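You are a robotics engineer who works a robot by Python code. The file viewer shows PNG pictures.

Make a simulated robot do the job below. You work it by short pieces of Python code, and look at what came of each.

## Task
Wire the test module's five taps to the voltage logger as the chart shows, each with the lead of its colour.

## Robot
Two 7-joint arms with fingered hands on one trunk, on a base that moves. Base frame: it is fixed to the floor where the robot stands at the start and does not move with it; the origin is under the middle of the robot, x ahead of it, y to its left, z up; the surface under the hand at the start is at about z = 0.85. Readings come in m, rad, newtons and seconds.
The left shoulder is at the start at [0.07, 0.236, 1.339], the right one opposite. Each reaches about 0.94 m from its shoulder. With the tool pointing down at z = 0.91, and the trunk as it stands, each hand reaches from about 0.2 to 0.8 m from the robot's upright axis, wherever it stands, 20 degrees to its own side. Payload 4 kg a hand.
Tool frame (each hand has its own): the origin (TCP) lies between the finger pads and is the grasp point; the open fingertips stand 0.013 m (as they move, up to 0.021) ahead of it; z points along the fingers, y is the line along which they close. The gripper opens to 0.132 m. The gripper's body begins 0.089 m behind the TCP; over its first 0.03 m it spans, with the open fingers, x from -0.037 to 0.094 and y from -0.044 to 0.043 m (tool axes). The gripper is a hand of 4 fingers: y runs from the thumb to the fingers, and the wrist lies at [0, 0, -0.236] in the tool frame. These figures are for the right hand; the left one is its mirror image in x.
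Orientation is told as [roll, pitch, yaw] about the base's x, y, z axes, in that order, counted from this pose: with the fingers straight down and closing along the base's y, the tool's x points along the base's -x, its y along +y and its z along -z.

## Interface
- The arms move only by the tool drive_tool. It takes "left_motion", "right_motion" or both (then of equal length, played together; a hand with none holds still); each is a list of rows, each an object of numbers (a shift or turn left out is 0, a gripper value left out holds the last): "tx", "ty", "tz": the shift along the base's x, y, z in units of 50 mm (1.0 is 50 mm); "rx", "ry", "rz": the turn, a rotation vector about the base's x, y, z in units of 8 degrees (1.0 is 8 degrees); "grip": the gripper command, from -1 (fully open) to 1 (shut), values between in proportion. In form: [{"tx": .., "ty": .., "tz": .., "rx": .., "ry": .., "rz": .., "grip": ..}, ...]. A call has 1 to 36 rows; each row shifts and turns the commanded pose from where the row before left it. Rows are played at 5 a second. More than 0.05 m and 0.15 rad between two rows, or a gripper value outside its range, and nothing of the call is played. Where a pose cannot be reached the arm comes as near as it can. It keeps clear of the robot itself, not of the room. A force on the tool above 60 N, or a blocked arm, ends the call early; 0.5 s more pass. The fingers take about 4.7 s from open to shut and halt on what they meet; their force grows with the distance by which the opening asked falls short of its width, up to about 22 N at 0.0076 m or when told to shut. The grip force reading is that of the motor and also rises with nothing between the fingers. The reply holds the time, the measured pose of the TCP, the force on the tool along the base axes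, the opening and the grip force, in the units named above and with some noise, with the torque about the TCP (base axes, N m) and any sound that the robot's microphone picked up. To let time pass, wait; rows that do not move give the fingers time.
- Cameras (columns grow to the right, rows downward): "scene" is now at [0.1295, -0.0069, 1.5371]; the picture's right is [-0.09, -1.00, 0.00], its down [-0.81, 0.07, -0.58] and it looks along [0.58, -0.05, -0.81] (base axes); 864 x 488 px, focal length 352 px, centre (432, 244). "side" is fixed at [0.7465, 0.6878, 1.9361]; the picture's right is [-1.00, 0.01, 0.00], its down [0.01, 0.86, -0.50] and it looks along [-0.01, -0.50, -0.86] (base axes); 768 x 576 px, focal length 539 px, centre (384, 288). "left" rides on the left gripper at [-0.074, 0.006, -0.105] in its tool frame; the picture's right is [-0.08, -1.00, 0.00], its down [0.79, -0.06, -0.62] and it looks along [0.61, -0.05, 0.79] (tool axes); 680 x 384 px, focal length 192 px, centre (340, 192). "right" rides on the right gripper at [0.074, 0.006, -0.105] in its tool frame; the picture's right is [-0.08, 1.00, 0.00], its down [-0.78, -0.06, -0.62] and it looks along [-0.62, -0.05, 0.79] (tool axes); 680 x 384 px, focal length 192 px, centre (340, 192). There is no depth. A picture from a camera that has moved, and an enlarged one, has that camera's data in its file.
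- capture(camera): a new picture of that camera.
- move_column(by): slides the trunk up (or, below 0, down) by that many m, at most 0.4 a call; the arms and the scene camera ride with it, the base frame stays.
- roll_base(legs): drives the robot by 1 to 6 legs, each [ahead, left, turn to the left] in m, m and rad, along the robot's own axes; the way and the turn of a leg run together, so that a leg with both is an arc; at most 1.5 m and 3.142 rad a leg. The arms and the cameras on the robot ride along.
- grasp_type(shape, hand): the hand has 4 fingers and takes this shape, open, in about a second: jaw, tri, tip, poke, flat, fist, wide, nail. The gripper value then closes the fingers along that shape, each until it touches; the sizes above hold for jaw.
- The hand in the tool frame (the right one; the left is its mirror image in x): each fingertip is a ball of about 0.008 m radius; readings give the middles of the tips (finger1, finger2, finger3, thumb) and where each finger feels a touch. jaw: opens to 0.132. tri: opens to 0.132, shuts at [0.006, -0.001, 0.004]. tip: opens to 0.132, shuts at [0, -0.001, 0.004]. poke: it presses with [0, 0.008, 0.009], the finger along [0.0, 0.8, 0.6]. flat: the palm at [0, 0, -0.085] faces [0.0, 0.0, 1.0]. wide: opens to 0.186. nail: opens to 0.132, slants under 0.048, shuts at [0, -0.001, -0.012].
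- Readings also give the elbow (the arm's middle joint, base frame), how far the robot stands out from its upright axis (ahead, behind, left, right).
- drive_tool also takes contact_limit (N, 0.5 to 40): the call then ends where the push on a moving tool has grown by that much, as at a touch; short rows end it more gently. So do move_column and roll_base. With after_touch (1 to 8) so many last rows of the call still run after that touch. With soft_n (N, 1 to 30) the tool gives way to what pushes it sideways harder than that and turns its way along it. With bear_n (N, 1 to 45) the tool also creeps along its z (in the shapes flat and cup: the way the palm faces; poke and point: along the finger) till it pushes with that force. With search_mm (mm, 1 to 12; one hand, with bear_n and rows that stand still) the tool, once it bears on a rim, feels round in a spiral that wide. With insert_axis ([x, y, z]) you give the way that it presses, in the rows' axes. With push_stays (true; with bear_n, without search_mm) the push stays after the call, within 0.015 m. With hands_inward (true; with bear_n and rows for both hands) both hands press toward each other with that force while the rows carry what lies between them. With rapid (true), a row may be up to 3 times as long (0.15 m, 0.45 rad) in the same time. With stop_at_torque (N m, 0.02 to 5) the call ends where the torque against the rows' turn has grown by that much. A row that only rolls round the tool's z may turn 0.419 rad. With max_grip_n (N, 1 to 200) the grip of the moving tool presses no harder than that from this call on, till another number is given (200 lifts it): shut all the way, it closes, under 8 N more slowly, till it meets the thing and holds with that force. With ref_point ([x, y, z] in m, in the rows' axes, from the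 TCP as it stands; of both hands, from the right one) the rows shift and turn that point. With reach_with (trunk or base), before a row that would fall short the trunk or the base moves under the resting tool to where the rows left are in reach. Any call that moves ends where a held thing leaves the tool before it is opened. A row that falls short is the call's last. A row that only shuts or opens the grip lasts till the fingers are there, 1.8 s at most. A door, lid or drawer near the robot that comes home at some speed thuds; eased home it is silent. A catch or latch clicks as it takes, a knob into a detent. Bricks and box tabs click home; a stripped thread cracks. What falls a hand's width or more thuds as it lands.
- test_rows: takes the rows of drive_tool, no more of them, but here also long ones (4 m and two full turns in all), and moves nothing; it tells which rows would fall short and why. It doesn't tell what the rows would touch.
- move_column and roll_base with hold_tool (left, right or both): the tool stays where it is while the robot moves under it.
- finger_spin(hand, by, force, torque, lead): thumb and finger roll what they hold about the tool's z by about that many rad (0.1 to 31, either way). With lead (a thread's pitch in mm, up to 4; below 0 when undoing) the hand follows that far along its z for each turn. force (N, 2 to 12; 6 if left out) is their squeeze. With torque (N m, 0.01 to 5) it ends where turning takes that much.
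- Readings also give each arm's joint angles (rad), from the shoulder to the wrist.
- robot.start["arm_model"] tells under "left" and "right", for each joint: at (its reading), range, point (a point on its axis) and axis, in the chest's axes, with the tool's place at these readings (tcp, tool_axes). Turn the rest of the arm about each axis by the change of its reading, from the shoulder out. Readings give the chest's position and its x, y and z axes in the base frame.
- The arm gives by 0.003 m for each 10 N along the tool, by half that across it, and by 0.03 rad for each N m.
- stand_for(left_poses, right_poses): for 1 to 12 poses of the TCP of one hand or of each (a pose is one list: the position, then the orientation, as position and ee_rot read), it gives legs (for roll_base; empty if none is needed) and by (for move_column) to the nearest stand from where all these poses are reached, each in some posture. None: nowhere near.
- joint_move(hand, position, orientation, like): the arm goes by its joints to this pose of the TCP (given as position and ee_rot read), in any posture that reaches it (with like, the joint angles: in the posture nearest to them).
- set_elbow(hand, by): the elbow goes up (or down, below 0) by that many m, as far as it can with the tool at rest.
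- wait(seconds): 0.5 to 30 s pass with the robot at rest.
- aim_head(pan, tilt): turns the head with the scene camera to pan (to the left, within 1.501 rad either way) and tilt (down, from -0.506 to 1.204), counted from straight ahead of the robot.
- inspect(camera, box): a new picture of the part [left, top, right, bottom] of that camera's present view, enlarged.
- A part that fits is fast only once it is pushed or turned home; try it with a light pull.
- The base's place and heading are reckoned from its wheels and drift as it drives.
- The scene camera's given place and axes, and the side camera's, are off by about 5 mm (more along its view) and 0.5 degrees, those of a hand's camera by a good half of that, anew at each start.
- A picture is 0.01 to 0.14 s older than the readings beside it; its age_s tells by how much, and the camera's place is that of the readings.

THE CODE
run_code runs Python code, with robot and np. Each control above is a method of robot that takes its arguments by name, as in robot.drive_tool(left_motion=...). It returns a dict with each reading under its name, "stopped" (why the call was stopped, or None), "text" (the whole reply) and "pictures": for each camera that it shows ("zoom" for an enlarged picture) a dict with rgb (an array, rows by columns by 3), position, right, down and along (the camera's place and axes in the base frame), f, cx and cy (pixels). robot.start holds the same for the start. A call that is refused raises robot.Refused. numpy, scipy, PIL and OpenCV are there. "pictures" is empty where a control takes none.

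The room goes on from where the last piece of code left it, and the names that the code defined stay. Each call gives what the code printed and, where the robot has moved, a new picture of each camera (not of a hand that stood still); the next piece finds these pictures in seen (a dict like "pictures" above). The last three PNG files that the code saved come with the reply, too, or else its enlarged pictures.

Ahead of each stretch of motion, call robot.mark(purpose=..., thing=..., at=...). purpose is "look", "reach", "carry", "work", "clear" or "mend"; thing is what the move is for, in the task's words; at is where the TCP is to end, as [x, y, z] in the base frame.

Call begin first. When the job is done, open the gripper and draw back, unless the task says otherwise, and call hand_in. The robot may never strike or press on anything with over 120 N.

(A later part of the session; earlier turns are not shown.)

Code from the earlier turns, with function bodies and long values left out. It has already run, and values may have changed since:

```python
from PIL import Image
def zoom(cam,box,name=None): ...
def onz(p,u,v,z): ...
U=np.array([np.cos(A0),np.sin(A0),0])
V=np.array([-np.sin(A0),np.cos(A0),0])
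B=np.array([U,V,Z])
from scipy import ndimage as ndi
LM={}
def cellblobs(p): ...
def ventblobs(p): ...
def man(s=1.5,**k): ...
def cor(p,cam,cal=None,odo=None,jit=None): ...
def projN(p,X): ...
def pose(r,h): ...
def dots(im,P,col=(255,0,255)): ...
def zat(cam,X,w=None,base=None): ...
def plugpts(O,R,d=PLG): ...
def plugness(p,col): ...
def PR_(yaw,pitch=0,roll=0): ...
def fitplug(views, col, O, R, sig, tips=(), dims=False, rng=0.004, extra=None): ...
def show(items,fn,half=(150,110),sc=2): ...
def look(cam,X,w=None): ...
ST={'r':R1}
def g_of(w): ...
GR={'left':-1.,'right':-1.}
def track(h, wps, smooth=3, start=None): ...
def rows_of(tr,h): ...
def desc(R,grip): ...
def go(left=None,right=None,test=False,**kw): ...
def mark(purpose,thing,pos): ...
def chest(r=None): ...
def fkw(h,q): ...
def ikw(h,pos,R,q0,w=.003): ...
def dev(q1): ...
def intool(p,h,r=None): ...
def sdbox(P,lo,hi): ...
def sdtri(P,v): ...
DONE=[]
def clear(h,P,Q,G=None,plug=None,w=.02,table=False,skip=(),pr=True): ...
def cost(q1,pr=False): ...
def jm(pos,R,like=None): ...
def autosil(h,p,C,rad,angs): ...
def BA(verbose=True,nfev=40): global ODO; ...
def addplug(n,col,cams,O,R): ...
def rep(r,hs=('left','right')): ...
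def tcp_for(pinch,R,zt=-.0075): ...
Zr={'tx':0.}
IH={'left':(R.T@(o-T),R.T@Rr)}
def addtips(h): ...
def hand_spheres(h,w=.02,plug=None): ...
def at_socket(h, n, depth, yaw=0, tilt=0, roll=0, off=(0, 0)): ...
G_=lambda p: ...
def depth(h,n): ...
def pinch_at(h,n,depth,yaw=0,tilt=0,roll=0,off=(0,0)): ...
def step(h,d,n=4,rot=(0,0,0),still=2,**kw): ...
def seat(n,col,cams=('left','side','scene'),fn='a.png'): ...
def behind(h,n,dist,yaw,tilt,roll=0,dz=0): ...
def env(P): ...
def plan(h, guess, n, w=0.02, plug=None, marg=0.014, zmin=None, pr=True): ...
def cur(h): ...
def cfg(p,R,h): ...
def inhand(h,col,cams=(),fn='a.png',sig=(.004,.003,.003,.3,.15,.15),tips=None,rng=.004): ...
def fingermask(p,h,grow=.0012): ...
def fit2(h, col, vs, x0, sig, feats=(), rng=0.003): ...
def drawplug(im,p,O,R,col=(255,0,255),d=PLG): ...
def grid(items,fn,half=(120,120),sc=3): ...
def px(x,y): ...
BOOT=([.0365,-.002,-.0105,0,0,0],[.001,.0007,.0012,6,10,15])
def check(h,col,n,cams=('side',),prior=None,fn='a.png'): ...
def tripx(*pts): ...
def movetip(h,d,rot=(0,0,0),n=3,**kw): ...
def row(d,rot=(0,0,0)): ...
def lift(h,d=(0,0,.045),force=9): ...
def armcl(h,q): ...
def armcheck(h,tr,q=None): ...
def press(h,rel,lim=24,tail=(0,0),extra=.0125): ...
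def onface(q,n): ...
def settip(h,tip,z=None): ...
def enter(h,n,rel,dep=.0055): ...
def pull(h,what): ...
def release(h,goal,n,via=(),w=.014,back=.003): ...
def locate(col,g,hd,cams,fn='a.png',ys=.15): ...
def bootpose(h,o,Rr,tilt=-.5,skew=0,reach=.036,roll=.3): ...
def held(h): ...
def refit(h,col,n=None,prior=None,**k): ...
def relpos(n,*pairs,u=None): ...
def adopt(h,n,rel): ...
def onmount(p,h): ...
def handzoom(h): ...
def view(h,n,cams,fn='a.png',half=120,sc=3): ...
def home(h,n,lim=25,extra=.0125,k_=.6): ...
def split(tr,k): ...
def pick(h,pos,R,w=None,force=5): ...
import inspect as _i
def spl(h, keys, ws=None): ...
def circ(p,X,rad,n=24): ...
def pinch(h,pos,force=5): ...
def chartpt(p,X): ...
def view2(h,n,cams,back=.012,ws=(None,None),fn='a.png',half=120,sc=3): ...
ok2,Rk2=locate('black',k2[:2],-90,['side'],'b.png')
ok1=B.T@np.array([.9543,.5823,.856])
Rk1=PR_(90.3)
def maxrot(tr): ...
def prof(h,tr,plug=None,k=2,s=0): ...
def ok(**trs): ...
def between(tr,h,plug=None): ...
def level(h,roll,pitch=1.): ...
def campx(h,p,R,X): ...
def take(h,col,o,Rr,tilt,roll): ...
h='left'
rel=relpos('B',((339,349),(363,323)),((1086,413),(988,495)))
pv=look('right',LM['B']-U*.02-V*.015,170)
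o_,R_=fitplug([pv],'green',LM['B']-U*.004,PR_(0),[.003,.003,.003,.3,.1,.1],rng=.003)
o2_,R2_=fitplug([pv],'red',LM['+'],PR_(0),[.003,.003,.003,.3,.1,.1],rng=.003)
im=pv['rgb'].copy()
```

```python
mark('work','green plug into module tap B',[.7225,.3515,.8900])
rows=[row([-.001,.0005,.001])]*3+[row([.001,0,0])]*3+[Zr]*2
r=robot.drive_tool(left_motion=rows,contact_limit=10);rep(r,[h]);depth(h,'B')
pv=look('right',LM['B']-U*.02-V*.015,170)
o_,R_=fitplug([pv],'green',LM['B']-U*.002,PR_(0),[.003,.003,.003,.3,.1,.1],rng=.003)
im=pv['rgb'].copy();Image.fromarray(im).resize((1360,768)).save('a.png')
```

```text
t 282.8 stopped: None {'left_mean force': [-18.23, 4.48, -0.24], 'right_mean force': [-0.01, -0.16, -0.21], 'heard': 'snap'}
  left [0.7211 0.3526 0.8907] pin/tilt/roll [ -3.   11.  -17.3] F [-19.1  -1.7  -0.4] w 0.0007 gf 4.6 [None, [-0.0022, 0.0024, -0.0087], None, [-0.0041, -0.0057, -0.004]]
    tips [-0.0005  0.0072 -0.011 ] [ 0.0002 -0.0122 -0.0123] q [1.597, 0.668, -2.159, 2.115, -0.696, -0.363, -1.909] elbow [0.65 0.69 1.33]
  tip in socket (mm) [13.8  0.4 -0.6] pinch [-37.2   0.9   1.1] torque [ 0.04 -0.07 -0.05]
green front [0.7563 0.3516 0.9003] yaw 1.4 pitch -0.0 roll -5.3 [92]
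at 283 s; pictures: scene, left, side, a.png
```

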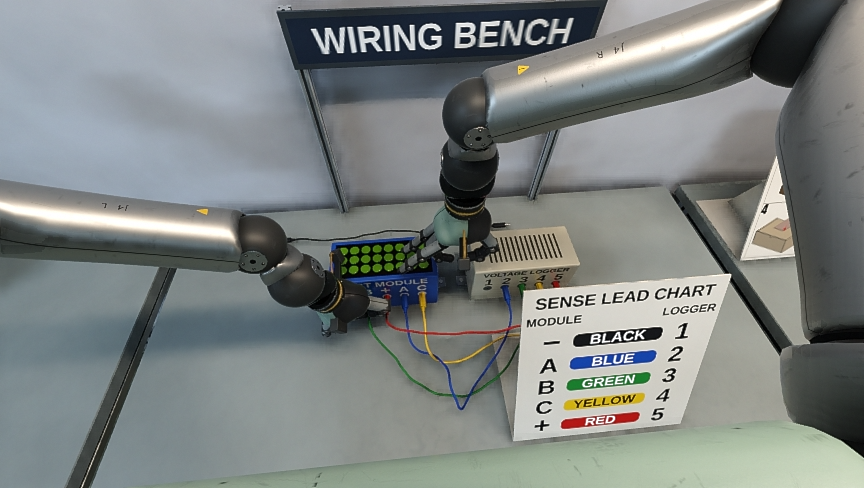

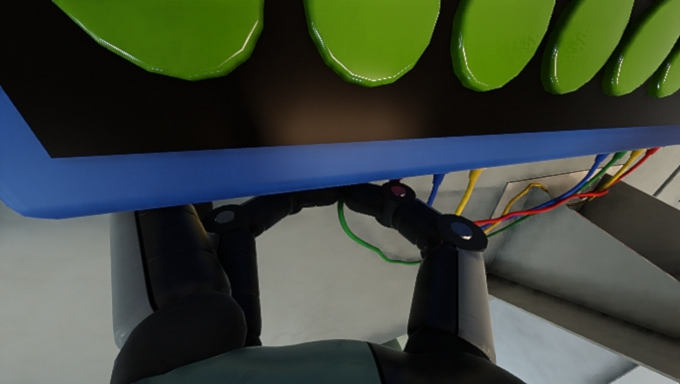

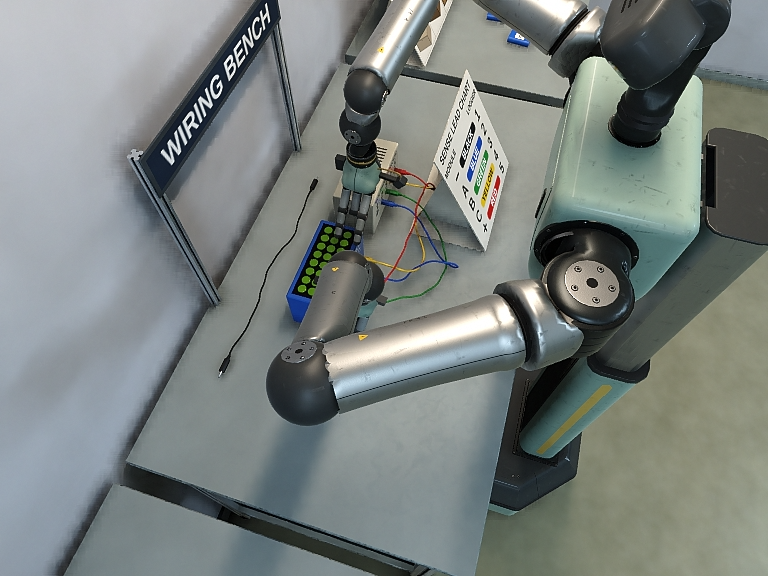

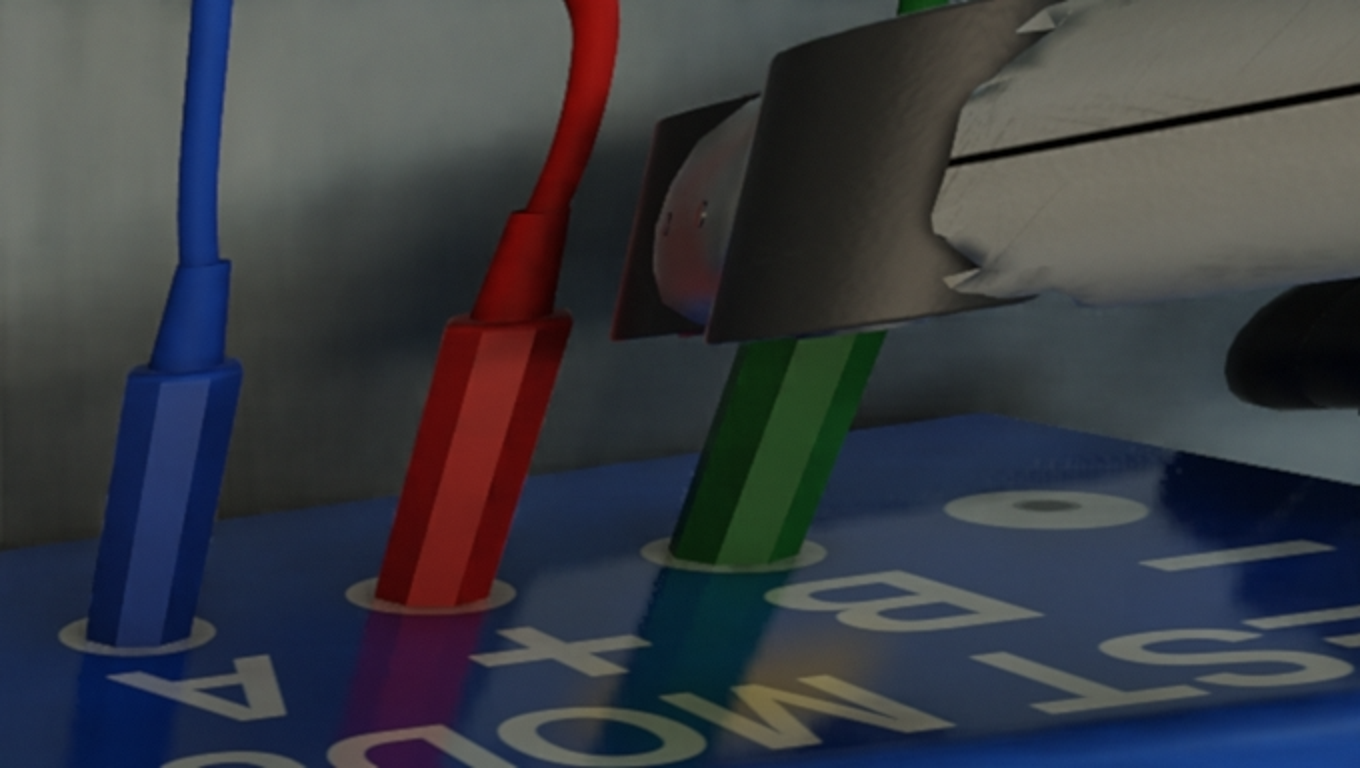

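```python
f=pull('left','green plug in module tap B')
if f>1.5: DONE.append('B')
pw=zoom('side',[0,400,235,576],'a.png');pw2=zoom('side',[270,0,430,120],'b.png');pw3=zoom('right',[0,150,260,384],'c.png')
```

```text
t 284.5 stopped: None {'left_mean force': [2.31, -1.41, 0.08], 'right_mean force': [0.01, 0.0, -0.25]}
  left [0.7203 0.3525 0.8933] pin/tilt/roll [ -2.6  11.7 -17.3] F [3.3 0.1 0.3] w 0.0 gf 5.4 [None, [-0.0005, 0.0009, -0.0082], None, [-0.0003, -0.004, -0.008]]
    tips [ 0.0003  0.0078 -0.01  ] [ 0.     -0.0107 -0.0121] q [1.595, 0.677, -2.157, 2.142, -0.7, -0.396, -1.894] elbow [0.65 0.7  1.33]
pull [ 2.6337 -0.6226  0.08  ]
at 284 s; pictures: scene, side, a.png, b.png, c.png
```

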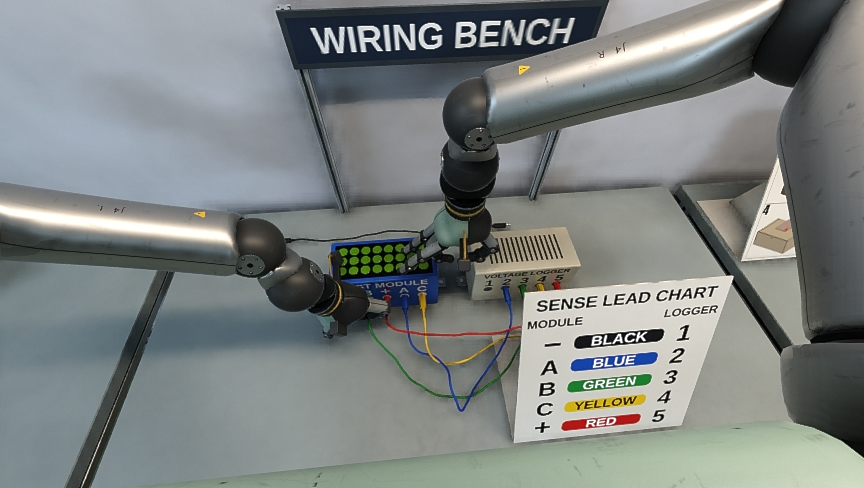

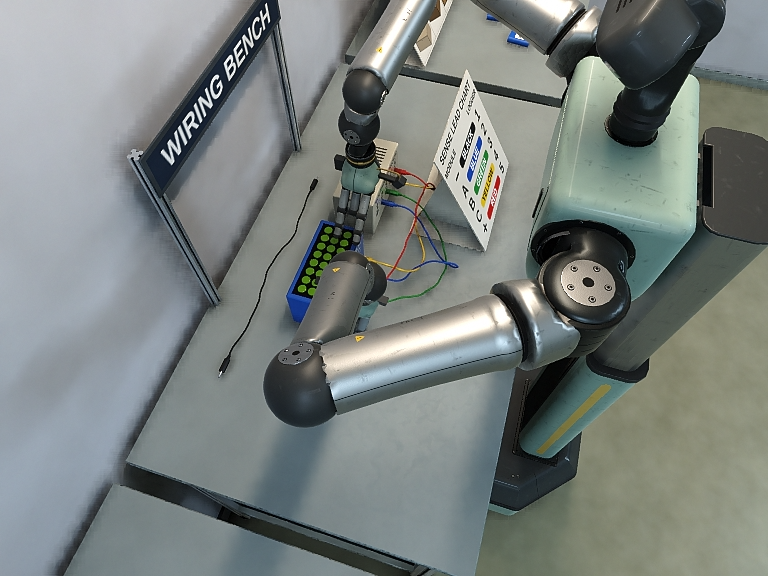

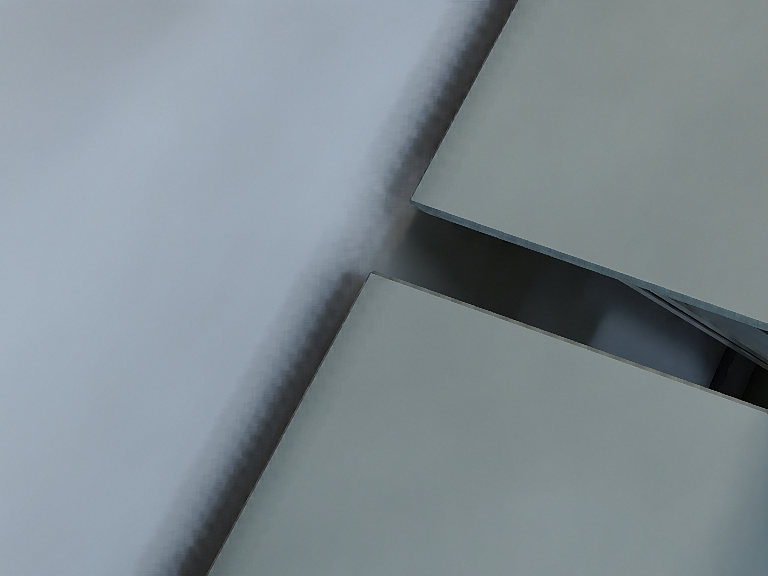

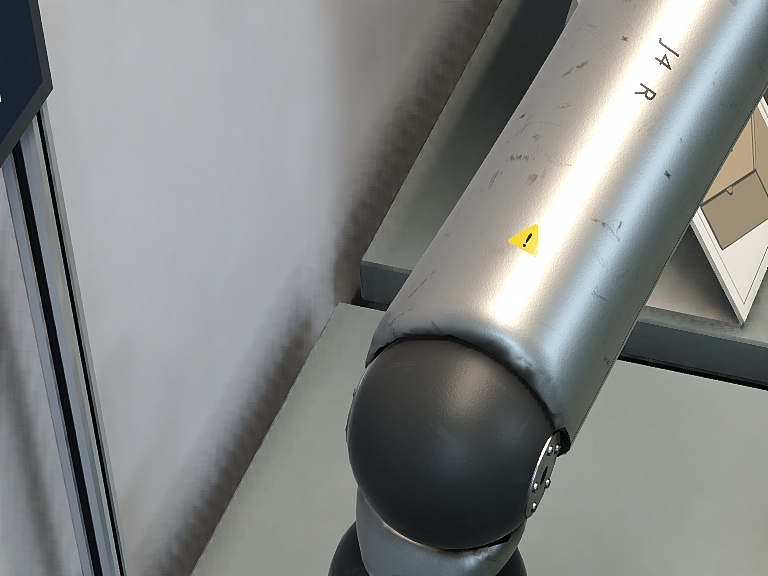

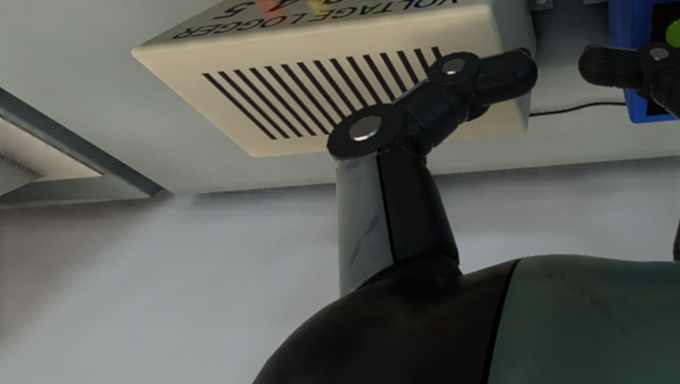

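```python
pw=cor(zoom('side',[190,475,290,550]),'side');im=np.clip((pw['rgb']/255.)**.55*255,0,255).astype(np.uint8)
for u,col in ((1.056,(255,0,0)),(1.076,(0,255,0)),(1.096,(0,0,255))):
    dots(im,projN(pw,np.array([B.T@np.array([u,v,0]) for v in np.linspace(.6,1.,60)])),col)
Image.fromarray(im).save('a.png')
ps=cor(zoom('side',[0,400,235,576]),'side');print(B@onz(ps,412,200,.85),B@onz(ps,517,2,.85))
```

```text
[1.0533 0.8055 0.85  ] [1.0546 0.677  0.85  ]
at 284 s; pictures: a.png
```

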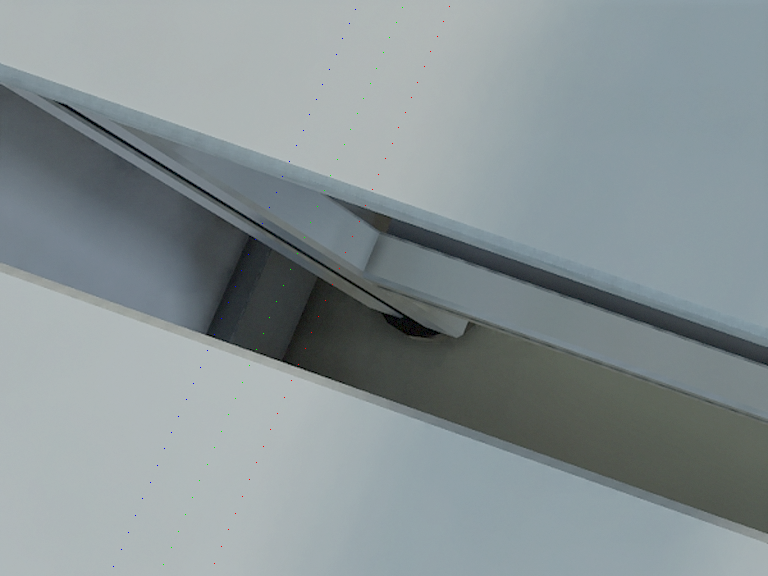

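```python
_env0=env
def env(P):
    E=_env0(P);E['wall']=1.073-P[:,0];return E
h='right';c=cur(h);pk2,R=bootpose(h,ok2,Rk2,2,roll=.8);g=cfg(pk2+[-.010,0,.03],R,h)
trR=track(h,spl(h,[[0,*c],[4,*c],[9,.81,.15,1.005,-20,0,0],[16,.90,.095,.995,-62,1.5,.5],[21,.938,.063,.95,-84,2,.8],[26,*g],[27,*g]]),smooth=1);clear(h,*trR,table=True);armcheck(h,trR);prof(h,trR);print(maxrot(trR))
h='left';c=cur(h);T,R=pose(ST['r'],h);up=np.array(c[:3])+[-.003,0,0]-B@R[:,2]*.018
pk1,R_=bootpose(h,ok1,Rk1,7,roll=1.8);g=cfg(pk1+[0,0,.028],R_,h)
wp=spl(h,[[0,*up,*c[3:]],[3,.708,.385,.94,0,10,-13],[8,.735,.485,.955,22,8,-6],[14,.85,.54,.945,60,7,0],[19,.94,.546,.90,86,7,1.8],[22,*g],[23,*g]],([0,1],[.014,.016]))
trL=track(h,[(c[:3],R,.014,1),(up,R,None,3)]+wp,smooth=1);clear(h,*trL,table=True);armcheck(h,trL);prof(h,trL);print(maxrot(trL))
ok(left=trL,right=trR)
```

```text
right clear {'logger': (0.0148, 'thumb', 23), 'plug4': (0.0205, 'idle', 27), 'plug3': (-0.0093, 'idle', 25), 'plug2': (-0.0057, 'idle', 26), 'wall': (0.0157, 'idle', 26)}
arm clearance 0.053 ik err 0.000 [ 1.53  0.27 -2.11  0.95 -1.1   0.24  2.31] elbow [ 0.7032 -0.0405  1.3068]
   22 {'logger': (0.0177, 'thumb')}
   24 {'logger': (0.0166, 'thumb'), 'plug3': (-0.0022, 'idle'), 'plug2': (0.0015, 'idle'), 'wall': (0.017, 'idle')}
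   26 {'logger': (0.0183, 'thumb'), 'plug3': (-0.0093, 'idle'), 'plug2': (-0.0057, 'idle'), 'wall': (0.0157, 'idle')}
0.11626620621515624
left clear {'module': (0.0127, 'idle', 1), 'plug+': (0.0086, 'thumb', 1), 'plugB': (0.0037, 'thumb', 0), 'table': (0.0108, 'idle', 0)}
arm clearance 0.050 ik err 0.000 [ 1.51  0.26 -2.18  0.75 -1.17  0.31 -0.99] elbow [0.7014 0.5632 1.2954]
   0 {'module': (0.0127, 'idle'), 'plug+': (0.0089, 'thumb'), 'plugB': (0.0037, 'thumb'), 'table': (0.0108, 'idle')}
   2 {'module': (0.0152, 'idle'), 'plug+': (0.0143, 'thumb'), 'plugB': (0.0075, 'thumb'), 'table': (0.0164, 'idle')}
   4 {'plugB': (0.0161, 'finger')}
   12 {'module': (0.019, 'thumb')}
0.11956955100572739
27 every row is in reach
at 284 s; pictures: scene, side
```

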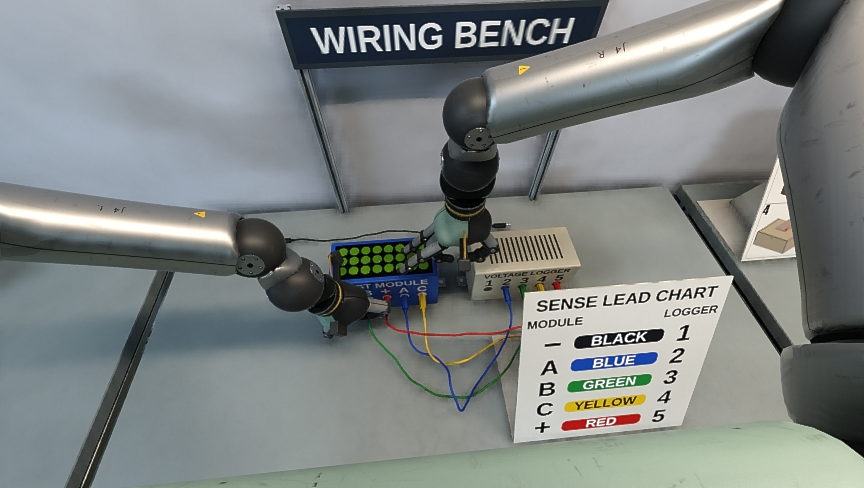

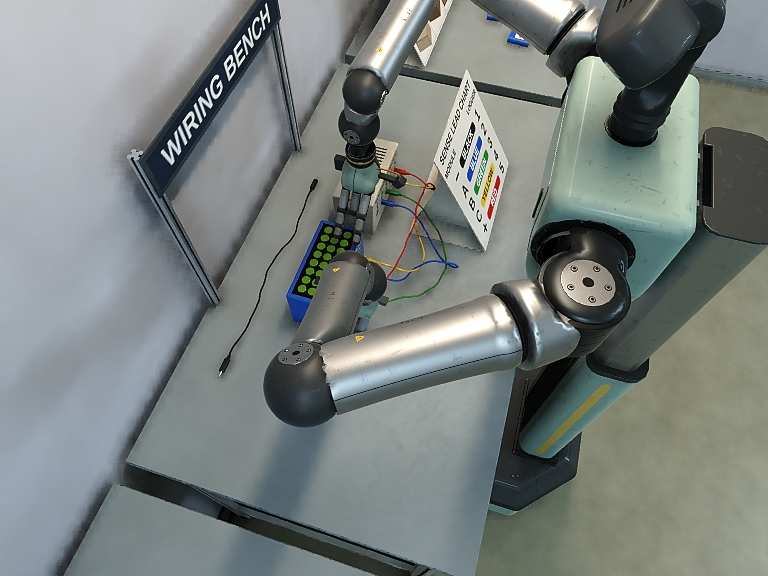

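```python
def env(P):
    E=_env0(P);E['wall']=1.073-P[:,0]
    for k in E:
        if k.startswith('plug'): E[k]=E[k]+np.maximum(0,P[:,0]-.76)
    return E
b_=clear('right',*trR,table=True)
if min(v[0] for v in b_.values())>.01:
    mark('reach',"black lead's two plugs",pk1)
    r=go(left=trL,right=trR)
    ok1,Rk1=locate('black',(B@ok1)[:2],90.3,['left'],'a.png');ok2,Rk2=locate('black',(B@ok2)[:2],-89.4,['right'],'b.png')
    it=seat('B','green',('scene','side'),'c.png')
```

```text
right clear {'logger': (0.0148, 'thumb', 23), 'wall': (0.0157, 'idle', 26)}
t 291.3 stopped: None {}
  left [0.9504 0.5467 0.8756] pin/tilt/roll [90.3  6.6  2.2] F [-0.2  0.2  0.2] w 0.0152 gf 0.0 None
    tips [-0.0006  0.0148 -0.0107] [-0.0005 -0.0163 -0.0132] q [1.517, 0.293, -2.147, 0.805, -1.183, 0.279, -0.984] elbow [0.7  0.58 1.3 ]
  right [0.9454 0.0561 0.8786] pin/tilt/roll [-89.4   2.2   0.8] F [ 0.7 -0.7  0.1] w 0.0153 gf 0.0 None
    tips [ 0.0001  0.0161 -0.0109] [-0.0004 -0.0188 -0.0125] q [1.545, 0.297, -2.098, 0.993, -1.112, 0.22, 2.327] elbow [ 0.7  -0.05  1.31]
black front [0.9614 0.5802 0.856 ] yaw 86.4 pitch -0.2 roll 6.9 [29] 
black front [0.9621 0.5795 0.8559] yaw 84.9 pitch -0.7 roll 22.7 [29] 
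black front [0.9543 0.0214 0.856 ] yaw -89.4 pitch -0.1 roll 1.9 [48] 
black front [0.9543 0.0214 0.856 ] yaw -89.4 pitch -0.2 roll 0.0 [48]
at 291 s; pictures: scene, right, left, side, a.png, b.png, c.png
```

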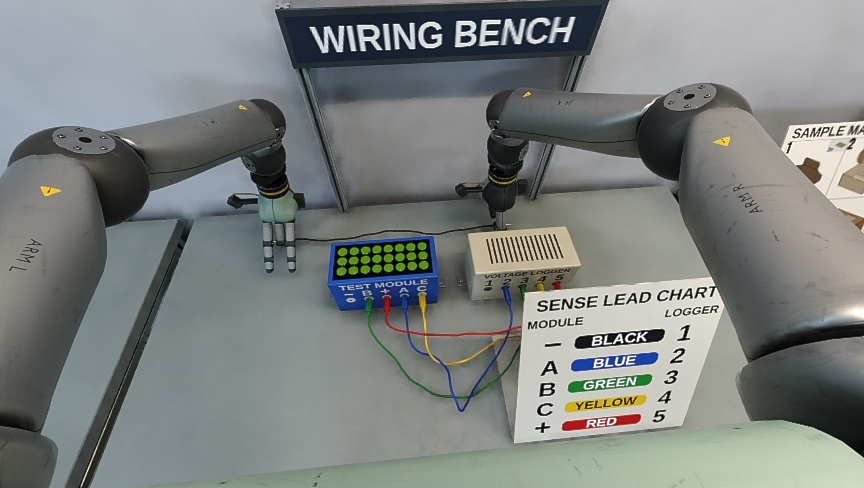

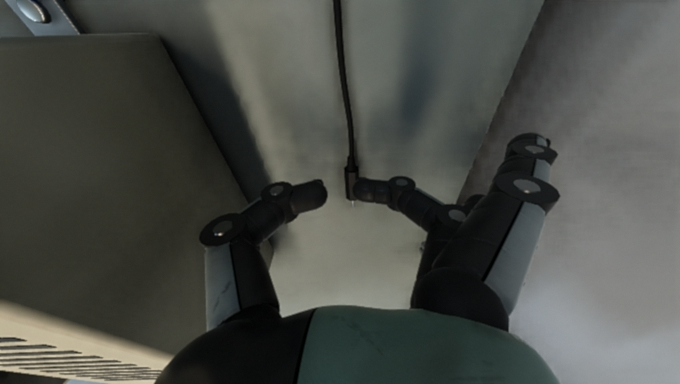

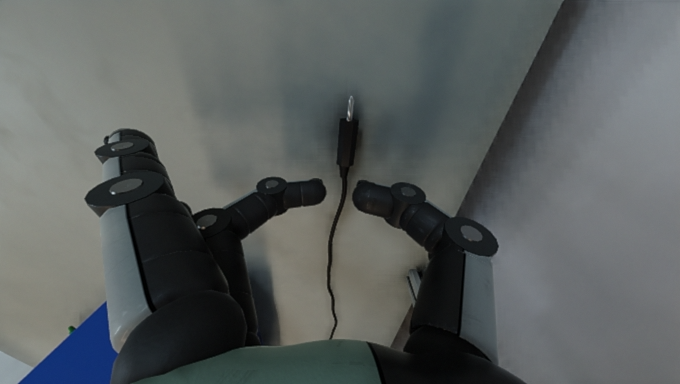

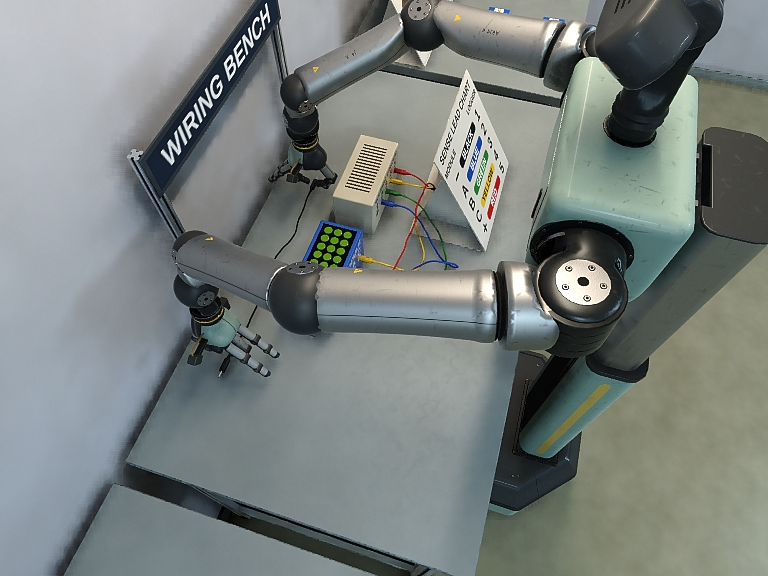

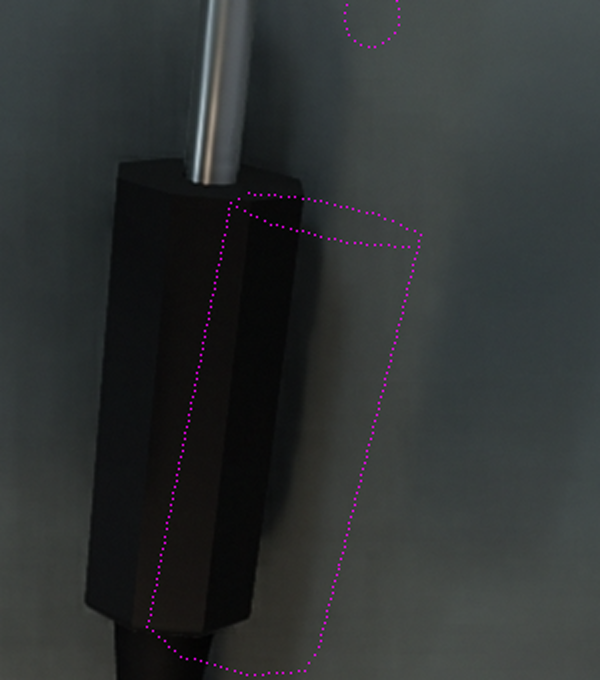

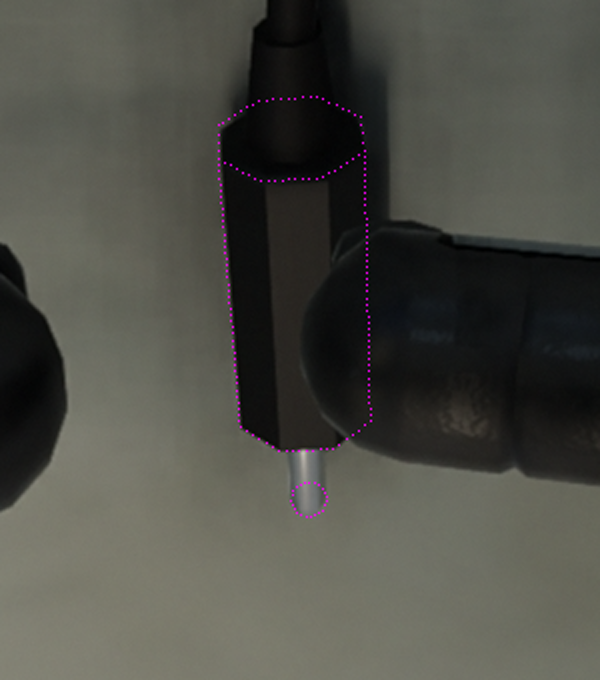

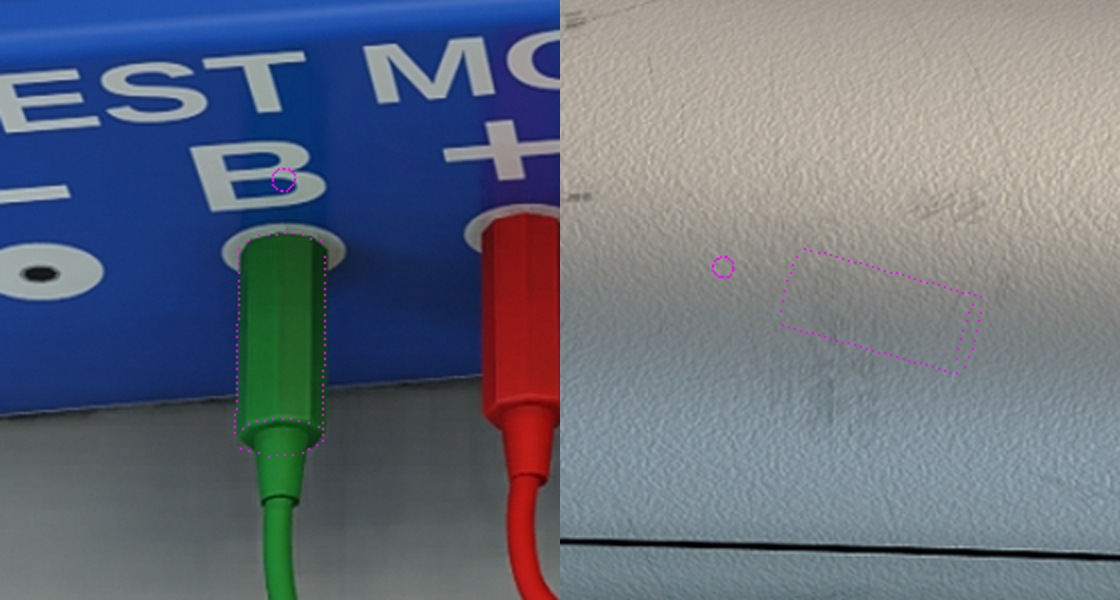

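```python
_pl0=plugness
def plugness(p,col):
    if col!='black': return _pl0(p,col)
    g=ndi.gaussian_filter(p['rgb'][:,:,1].astype(float),.8);th=np.clip(.42*np.percentile(g,70),22,60)
    return np.clip(.5+(th-g)/th,0,1)
ok1,Rk1=locate('black',(.9543,.5823),90.3,['left'],'a.png');ok2,Rk2=locate('black',(B@ok2)[:2],-89.4,['right'],'b.png')
```

```text
black front [0.9542 0.5815 0.8559] yaw 90.4 pitch 0.3 roll -2.4 [60] 
black front [0.9543 0.5815 0.8559] yaw 90.4 pitch 0.6 roll -0.8 [60] 
black front [0.9543 0.0219 0.856 ] yaw -89.8 pitch -0.0 roll 0.7 [48] 
black front [0.9543 0.0219 0.856 ] yaw -89.8 pitch -0.0 roll 0.0 [48]
at 291 s; pictures: a.png, b.png
```

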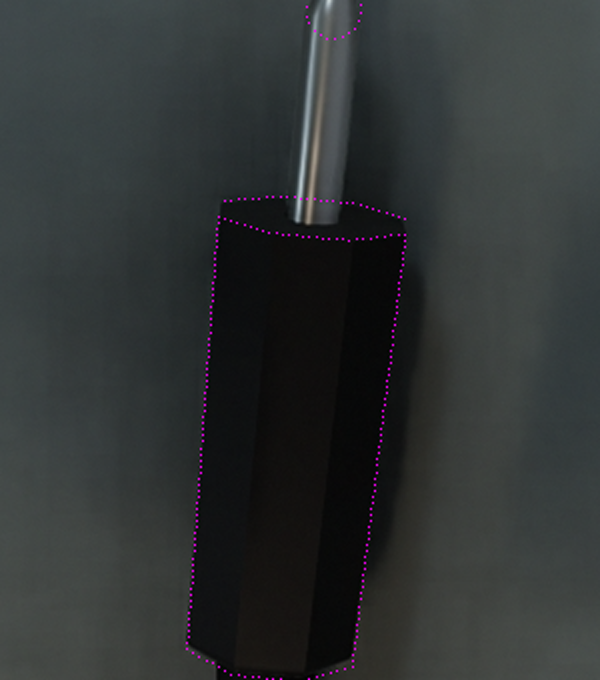

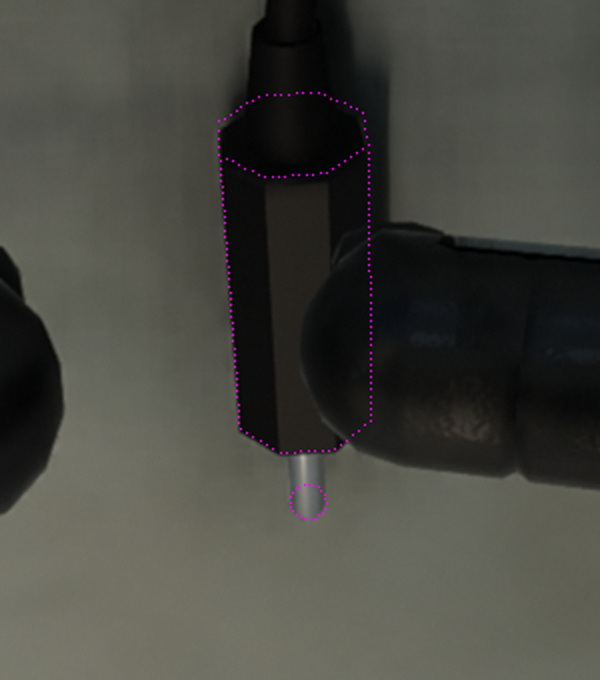

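```python
pk1,RL=bootpose('left',ok1,Rk1,7,roll=1.8);pk2,RR=bootpose('right',ok2,Rk2,2,roll=.8)
trL=track('left',[(pk1+[0,0,.013],RL,None,4),(pk1+[0,0,.003],RL,None,3),(pk1+[0,0,.003],RL,None,1)],smooth=1)
trR=track('right',[(pk2+[-.001,0,.015],RR,None,4),(pk2+[0,0,.003],RR,None,3),(pk2+[0,0,.003],RR,None,1)],smooth=1)
r=go(left=trL,right=trR,contact_limit=4)
ok1,Rk1=locate('black',(B@ok1)[:2],90.3,['left'],'a.png');ok2,Rk2=locate('black',(B@ok2)[:2],-89.5,['right'],'b.png')
pk1,_=bootpose('left',ok1,Rk1,7,roll=1.8);pk2,_=bootpose('right',ok2,Rk2,2,roll=.8)
print(pk1-B@pose(r,'left')[0],pk2-B@pose(r,'right')[0])
```

```text
t 293.2 stopped: None {}
  left [0.9536 0.546  0.8514] pin/tilt/roll [90.5  7.1  1.6] F [-0.2  1.4  0.3] w 0.0152 gf 0.1 None
    tips [-0.0006  0.0148 -0.0107] [-0.0005 -0.0163 -0.0132] q [1.466, 0.257, -2.166, 0.73, -1.147, 0.284, -0.995] elbow [0.7  0.56 1.28]
  right [0.9578 0.0578 0.8519] pin/tilt/roll [-89.7   2.2   1.1] F [0.1 0.3 0.5] w 0.0153 gf 0.1 None
    tips [ 0.0001  0.0161 -0.0109] [-0.0004 -0.0188 -0.0125] q [1.477, 0.23, -2.119, 0.843, -1.077, 0.248, 2.285] elbow [ 0.7  -0.03  1.28]
black front [0.9546 0.5822 0.856 ] yaw 89.8 pitch 0.2 roll -2.7 [59] 
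black front [0.9546 0.5822 0.856 ] yaw 89.8 pitch 0.5 roll -0.1 [59] 
black front [0.9535 0.0202 0.8559] yaw -89.8 pitch -0.3 roll 0.3 [60] 
black front [0.9535 0.0202 0.8559] yaw -89.8 pitch -0.5 roll -0.0 [60] 
[-0.0011  0.0012 -0.0028] [-0.0026 -0.0019 -0.0034]
at 293 s; pictures: scene, right, left, side, a.png, b.png
```

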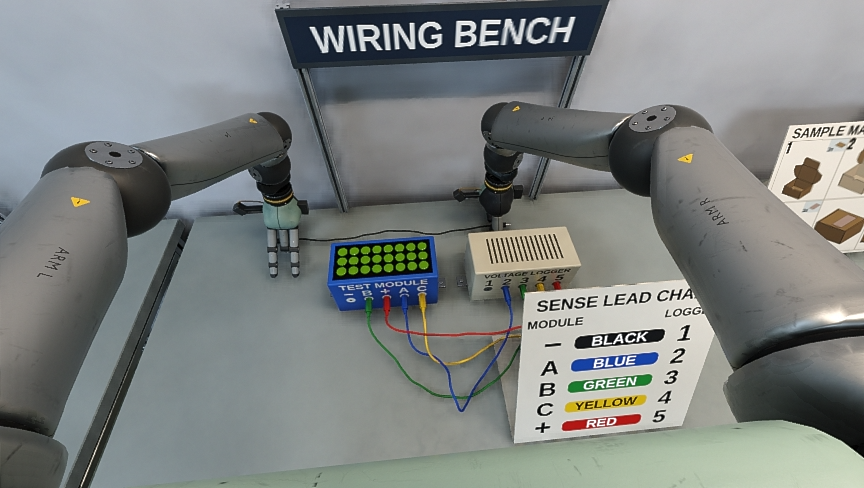

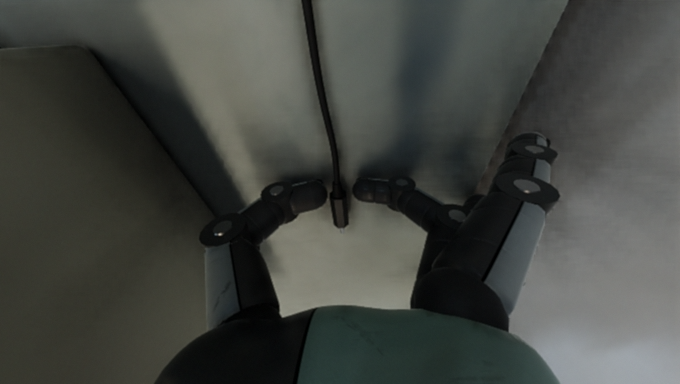

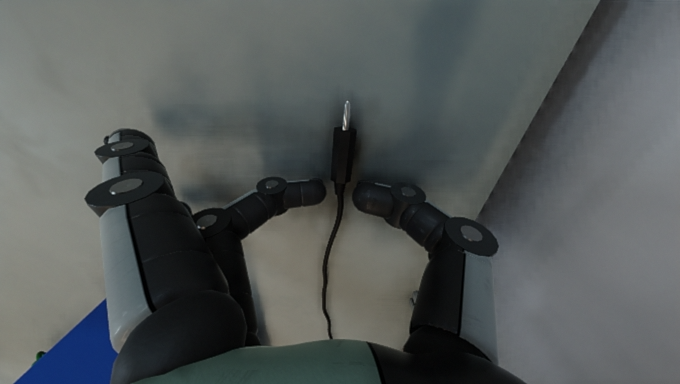

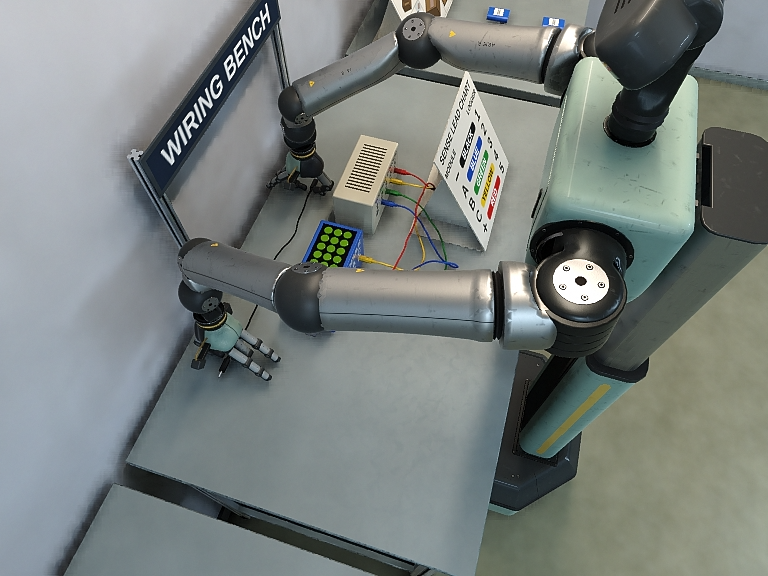

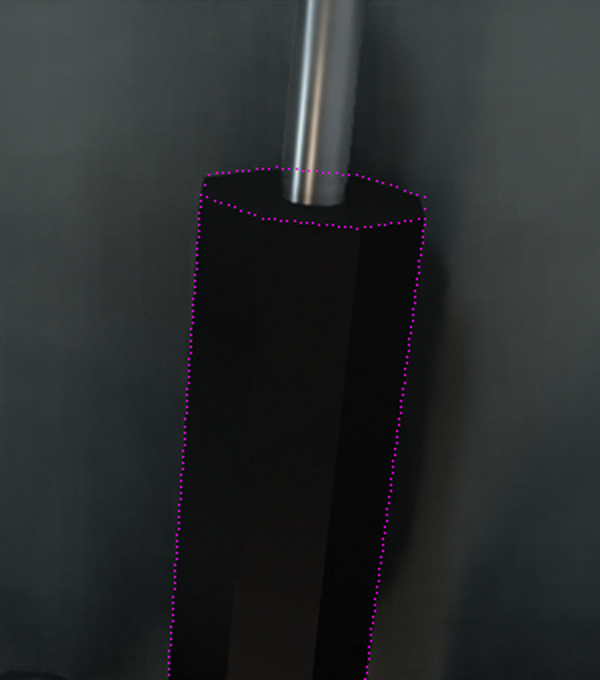

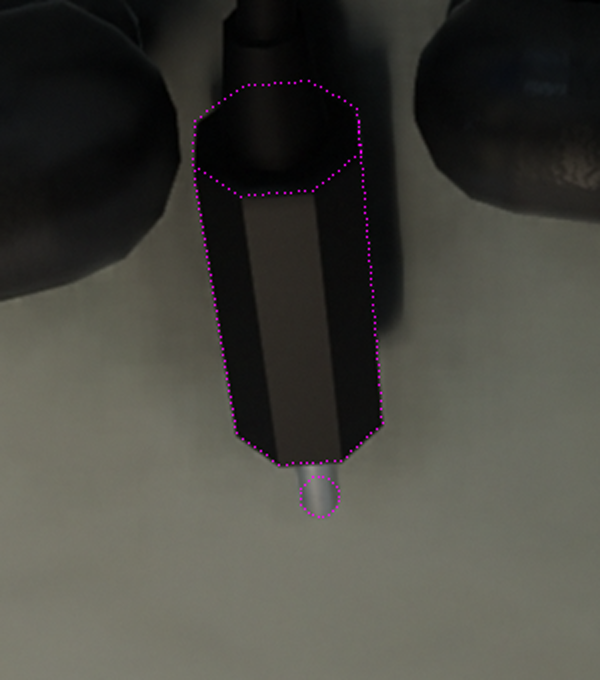

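```python
r=ST['r'];mo={}
for hh,pos in (('left',pk1),('right',pk2)):
    e=np.clip(pos-B@pose(r,hh)[0],-.003,.003)*.8;mo[hh+'_motion']=[row([e[0],e[1],-.0012]),row([0,0,-.0018]),Zr,Zr]
r=robot.drive_tool(**mo,bear_n=3,insert_axis=[0,0,-1]);rep(r)
r=robot.drive_tool(left_motion=[{'grip':1.},Zr],right_motion=[{'grip':1.},Zr],max_grip_n=5);GR['left']=GR['right']=1.;rep(r)
print(held('left'),held('right'))
if held('left') and held('right'):
    mark('carry','black lead over the boxes, to module tap - and logger socket 1',[.70,.388,.89])
    trs={}
    for hh,dv in (('left',-.008),('right',.008)):
        T,R=pose(r,hh);b=B@T;trs[hh]=track(hh,[(b+[-.001,dv*.2,.024],R,None,3),(b+[-.005,dv,.05],R,None,2)],smooth=1)
    r=go(**trs,max_grip_n=9)
    for hh,fn,pt in (('left','a.png',-7),('right','b.png',-3)):
        IH[hh]=(np.array([-.0365,-.002,-.007]),np.diag([-1,1,-1.]))
        check(hh,'black',None,cams=(),prior=([.0365,-.002,-.0105,0,pt,0],BOOT[1]),fn=fn);print(held(hh))
```

```text
t 294.5 stopped: None {'left_mean force': [-0.25, -0.23, 2.84], 'right_mean force': [-0.36, -0.44, 3.71]}
  left [0.9526 0.5476 0.8467] pin/tilt/roll [90.5  7.1  1.6] F [-0.5  0.3  3.5] w 0.0162 gf 0.1 [None, [0.0051, 0.01, -0.0038], None, [0.0052, -0.0154, -0.0036]]
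    tips [-0.0006  0.0148 -0.0107] [-0.0005 -0.0163 -0.0132] q [1.454, 0.253, -2.169, 0.716, -1.136, 0.284, -0.998] elbow [0.7  0.56 1.27]
  right [0.9548 0.0559 0.8466] pin/tilt/roll [-90.    2.3   1.1] F [-0.4 -1.   3.7] w 0.0164 gf 0.0 [None, [0.0031, 0.0123, -0.0031], None, [0.0006, -0.0182, -0.0038]]
    tips [-0.0005  0.0161 -0.0107] [-0.0003 -0.0173 -0.013 ] q [1.468, 0.232, -2.117, 0.841, -1.07, 0.244, 2.283] elbow [ 0.7  -0.03  1.29]
t 296.2 stopped: None {'left_mean force': [-0.21, -0.01, 4.15], 'right_mean force': [0.15, -0.07, 4.04]}
  left [0.9514 0.5483 0.847 ] pin/tilt/roll [90.3  7.   2. ] F [-2.5  0.1  5.2] w 0.0036 gf 5.1 [[-0.022, 0.0928, 0.0034], [-0.0019, 0.0018, -0.0099], [0.0243, 0.0987, -0.0017], [-0.0009, -0.0075, -0.0079]]
    tips [ 0.0004  0.0081 -0.0115] [ 0.     -0.0115 -0.0132] q [1.452, 0.244, -2.176, 0.7, -1.141, 0.302, -1.005] elbow [0.7  0.56 1.28]
  right [0.9568 0.0564 0.8475] pin/tilt/roll [-89.9   2.    1.4] F [3.3 0.2 4.5] w 0.0026 gf 5.4 [[0.0232, 0.096, 0.0001], [-0.0005, 0.0018, -0.0102], [-0.0236, 0.0941, 0.0002], [-0.0017, -0.0048, -0.0105]]
    tips [ 0.0005  0.0084 -0.0111] [ 0.0001 -0.0115 -0.0129] q [1.47, 0.237, -2.114, 0.846, -1.065, 0.237, 2.283] elbow [ 0.7  -0.03  1.28]
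True True
t 297.7 stopped: None {}
  left [0.9476 0.5394 0.8942] pin/tilt/roll [90.4  7.   1.5] F [-0.2 -0.4  0.8] w 0.0013 gf 4.4 [None, [-0.0013, 0.0018, -0.0095], None, [-0.0018, -0.0046, -0.009]]
    tips [ 0.0004  0.0064 -0.0115] [ 0.0004 -0.012  -0.0121] q [1.555, 0.325, -2.114, 0.897, -1.215, 0.234, -0.944] elbow [0.7  0.58 1.32]
  right [0.9493 0.0637 0.8947] pin/tilt/roll [-89.9   2.1   0.7] F [-0.4 -0.6  0.5] w 0.0011 gf 9.2 [None, [-0.0013, 0.0023, -0.0087], None, [-0.0007, -0.0064, -0.0105]]
    tips [-0.001   0.0071 -0.0115] [ 0.     -0.0113 -0.0128] q [1.557, 0.291, -2.056, 0.99, -1.159, 0.209, 2.325] elbow [ 0.7  -0.04  1.31]
reach 0.0370 y -0.0022 z -0.0102 yaw 2.0 pitch -8.5 roll -2.9 [70] tip [0.948  0.5891 0.9031]
True
reach 0.0371 y -0.0024 z -0.0096 yaw 1.3 pitch -7.2 roll 9.0 [52] tip [0.9481 0.0132 0.8997]
True
at 298 s; pictures: scene, right, left, side, a.png, b.png
```

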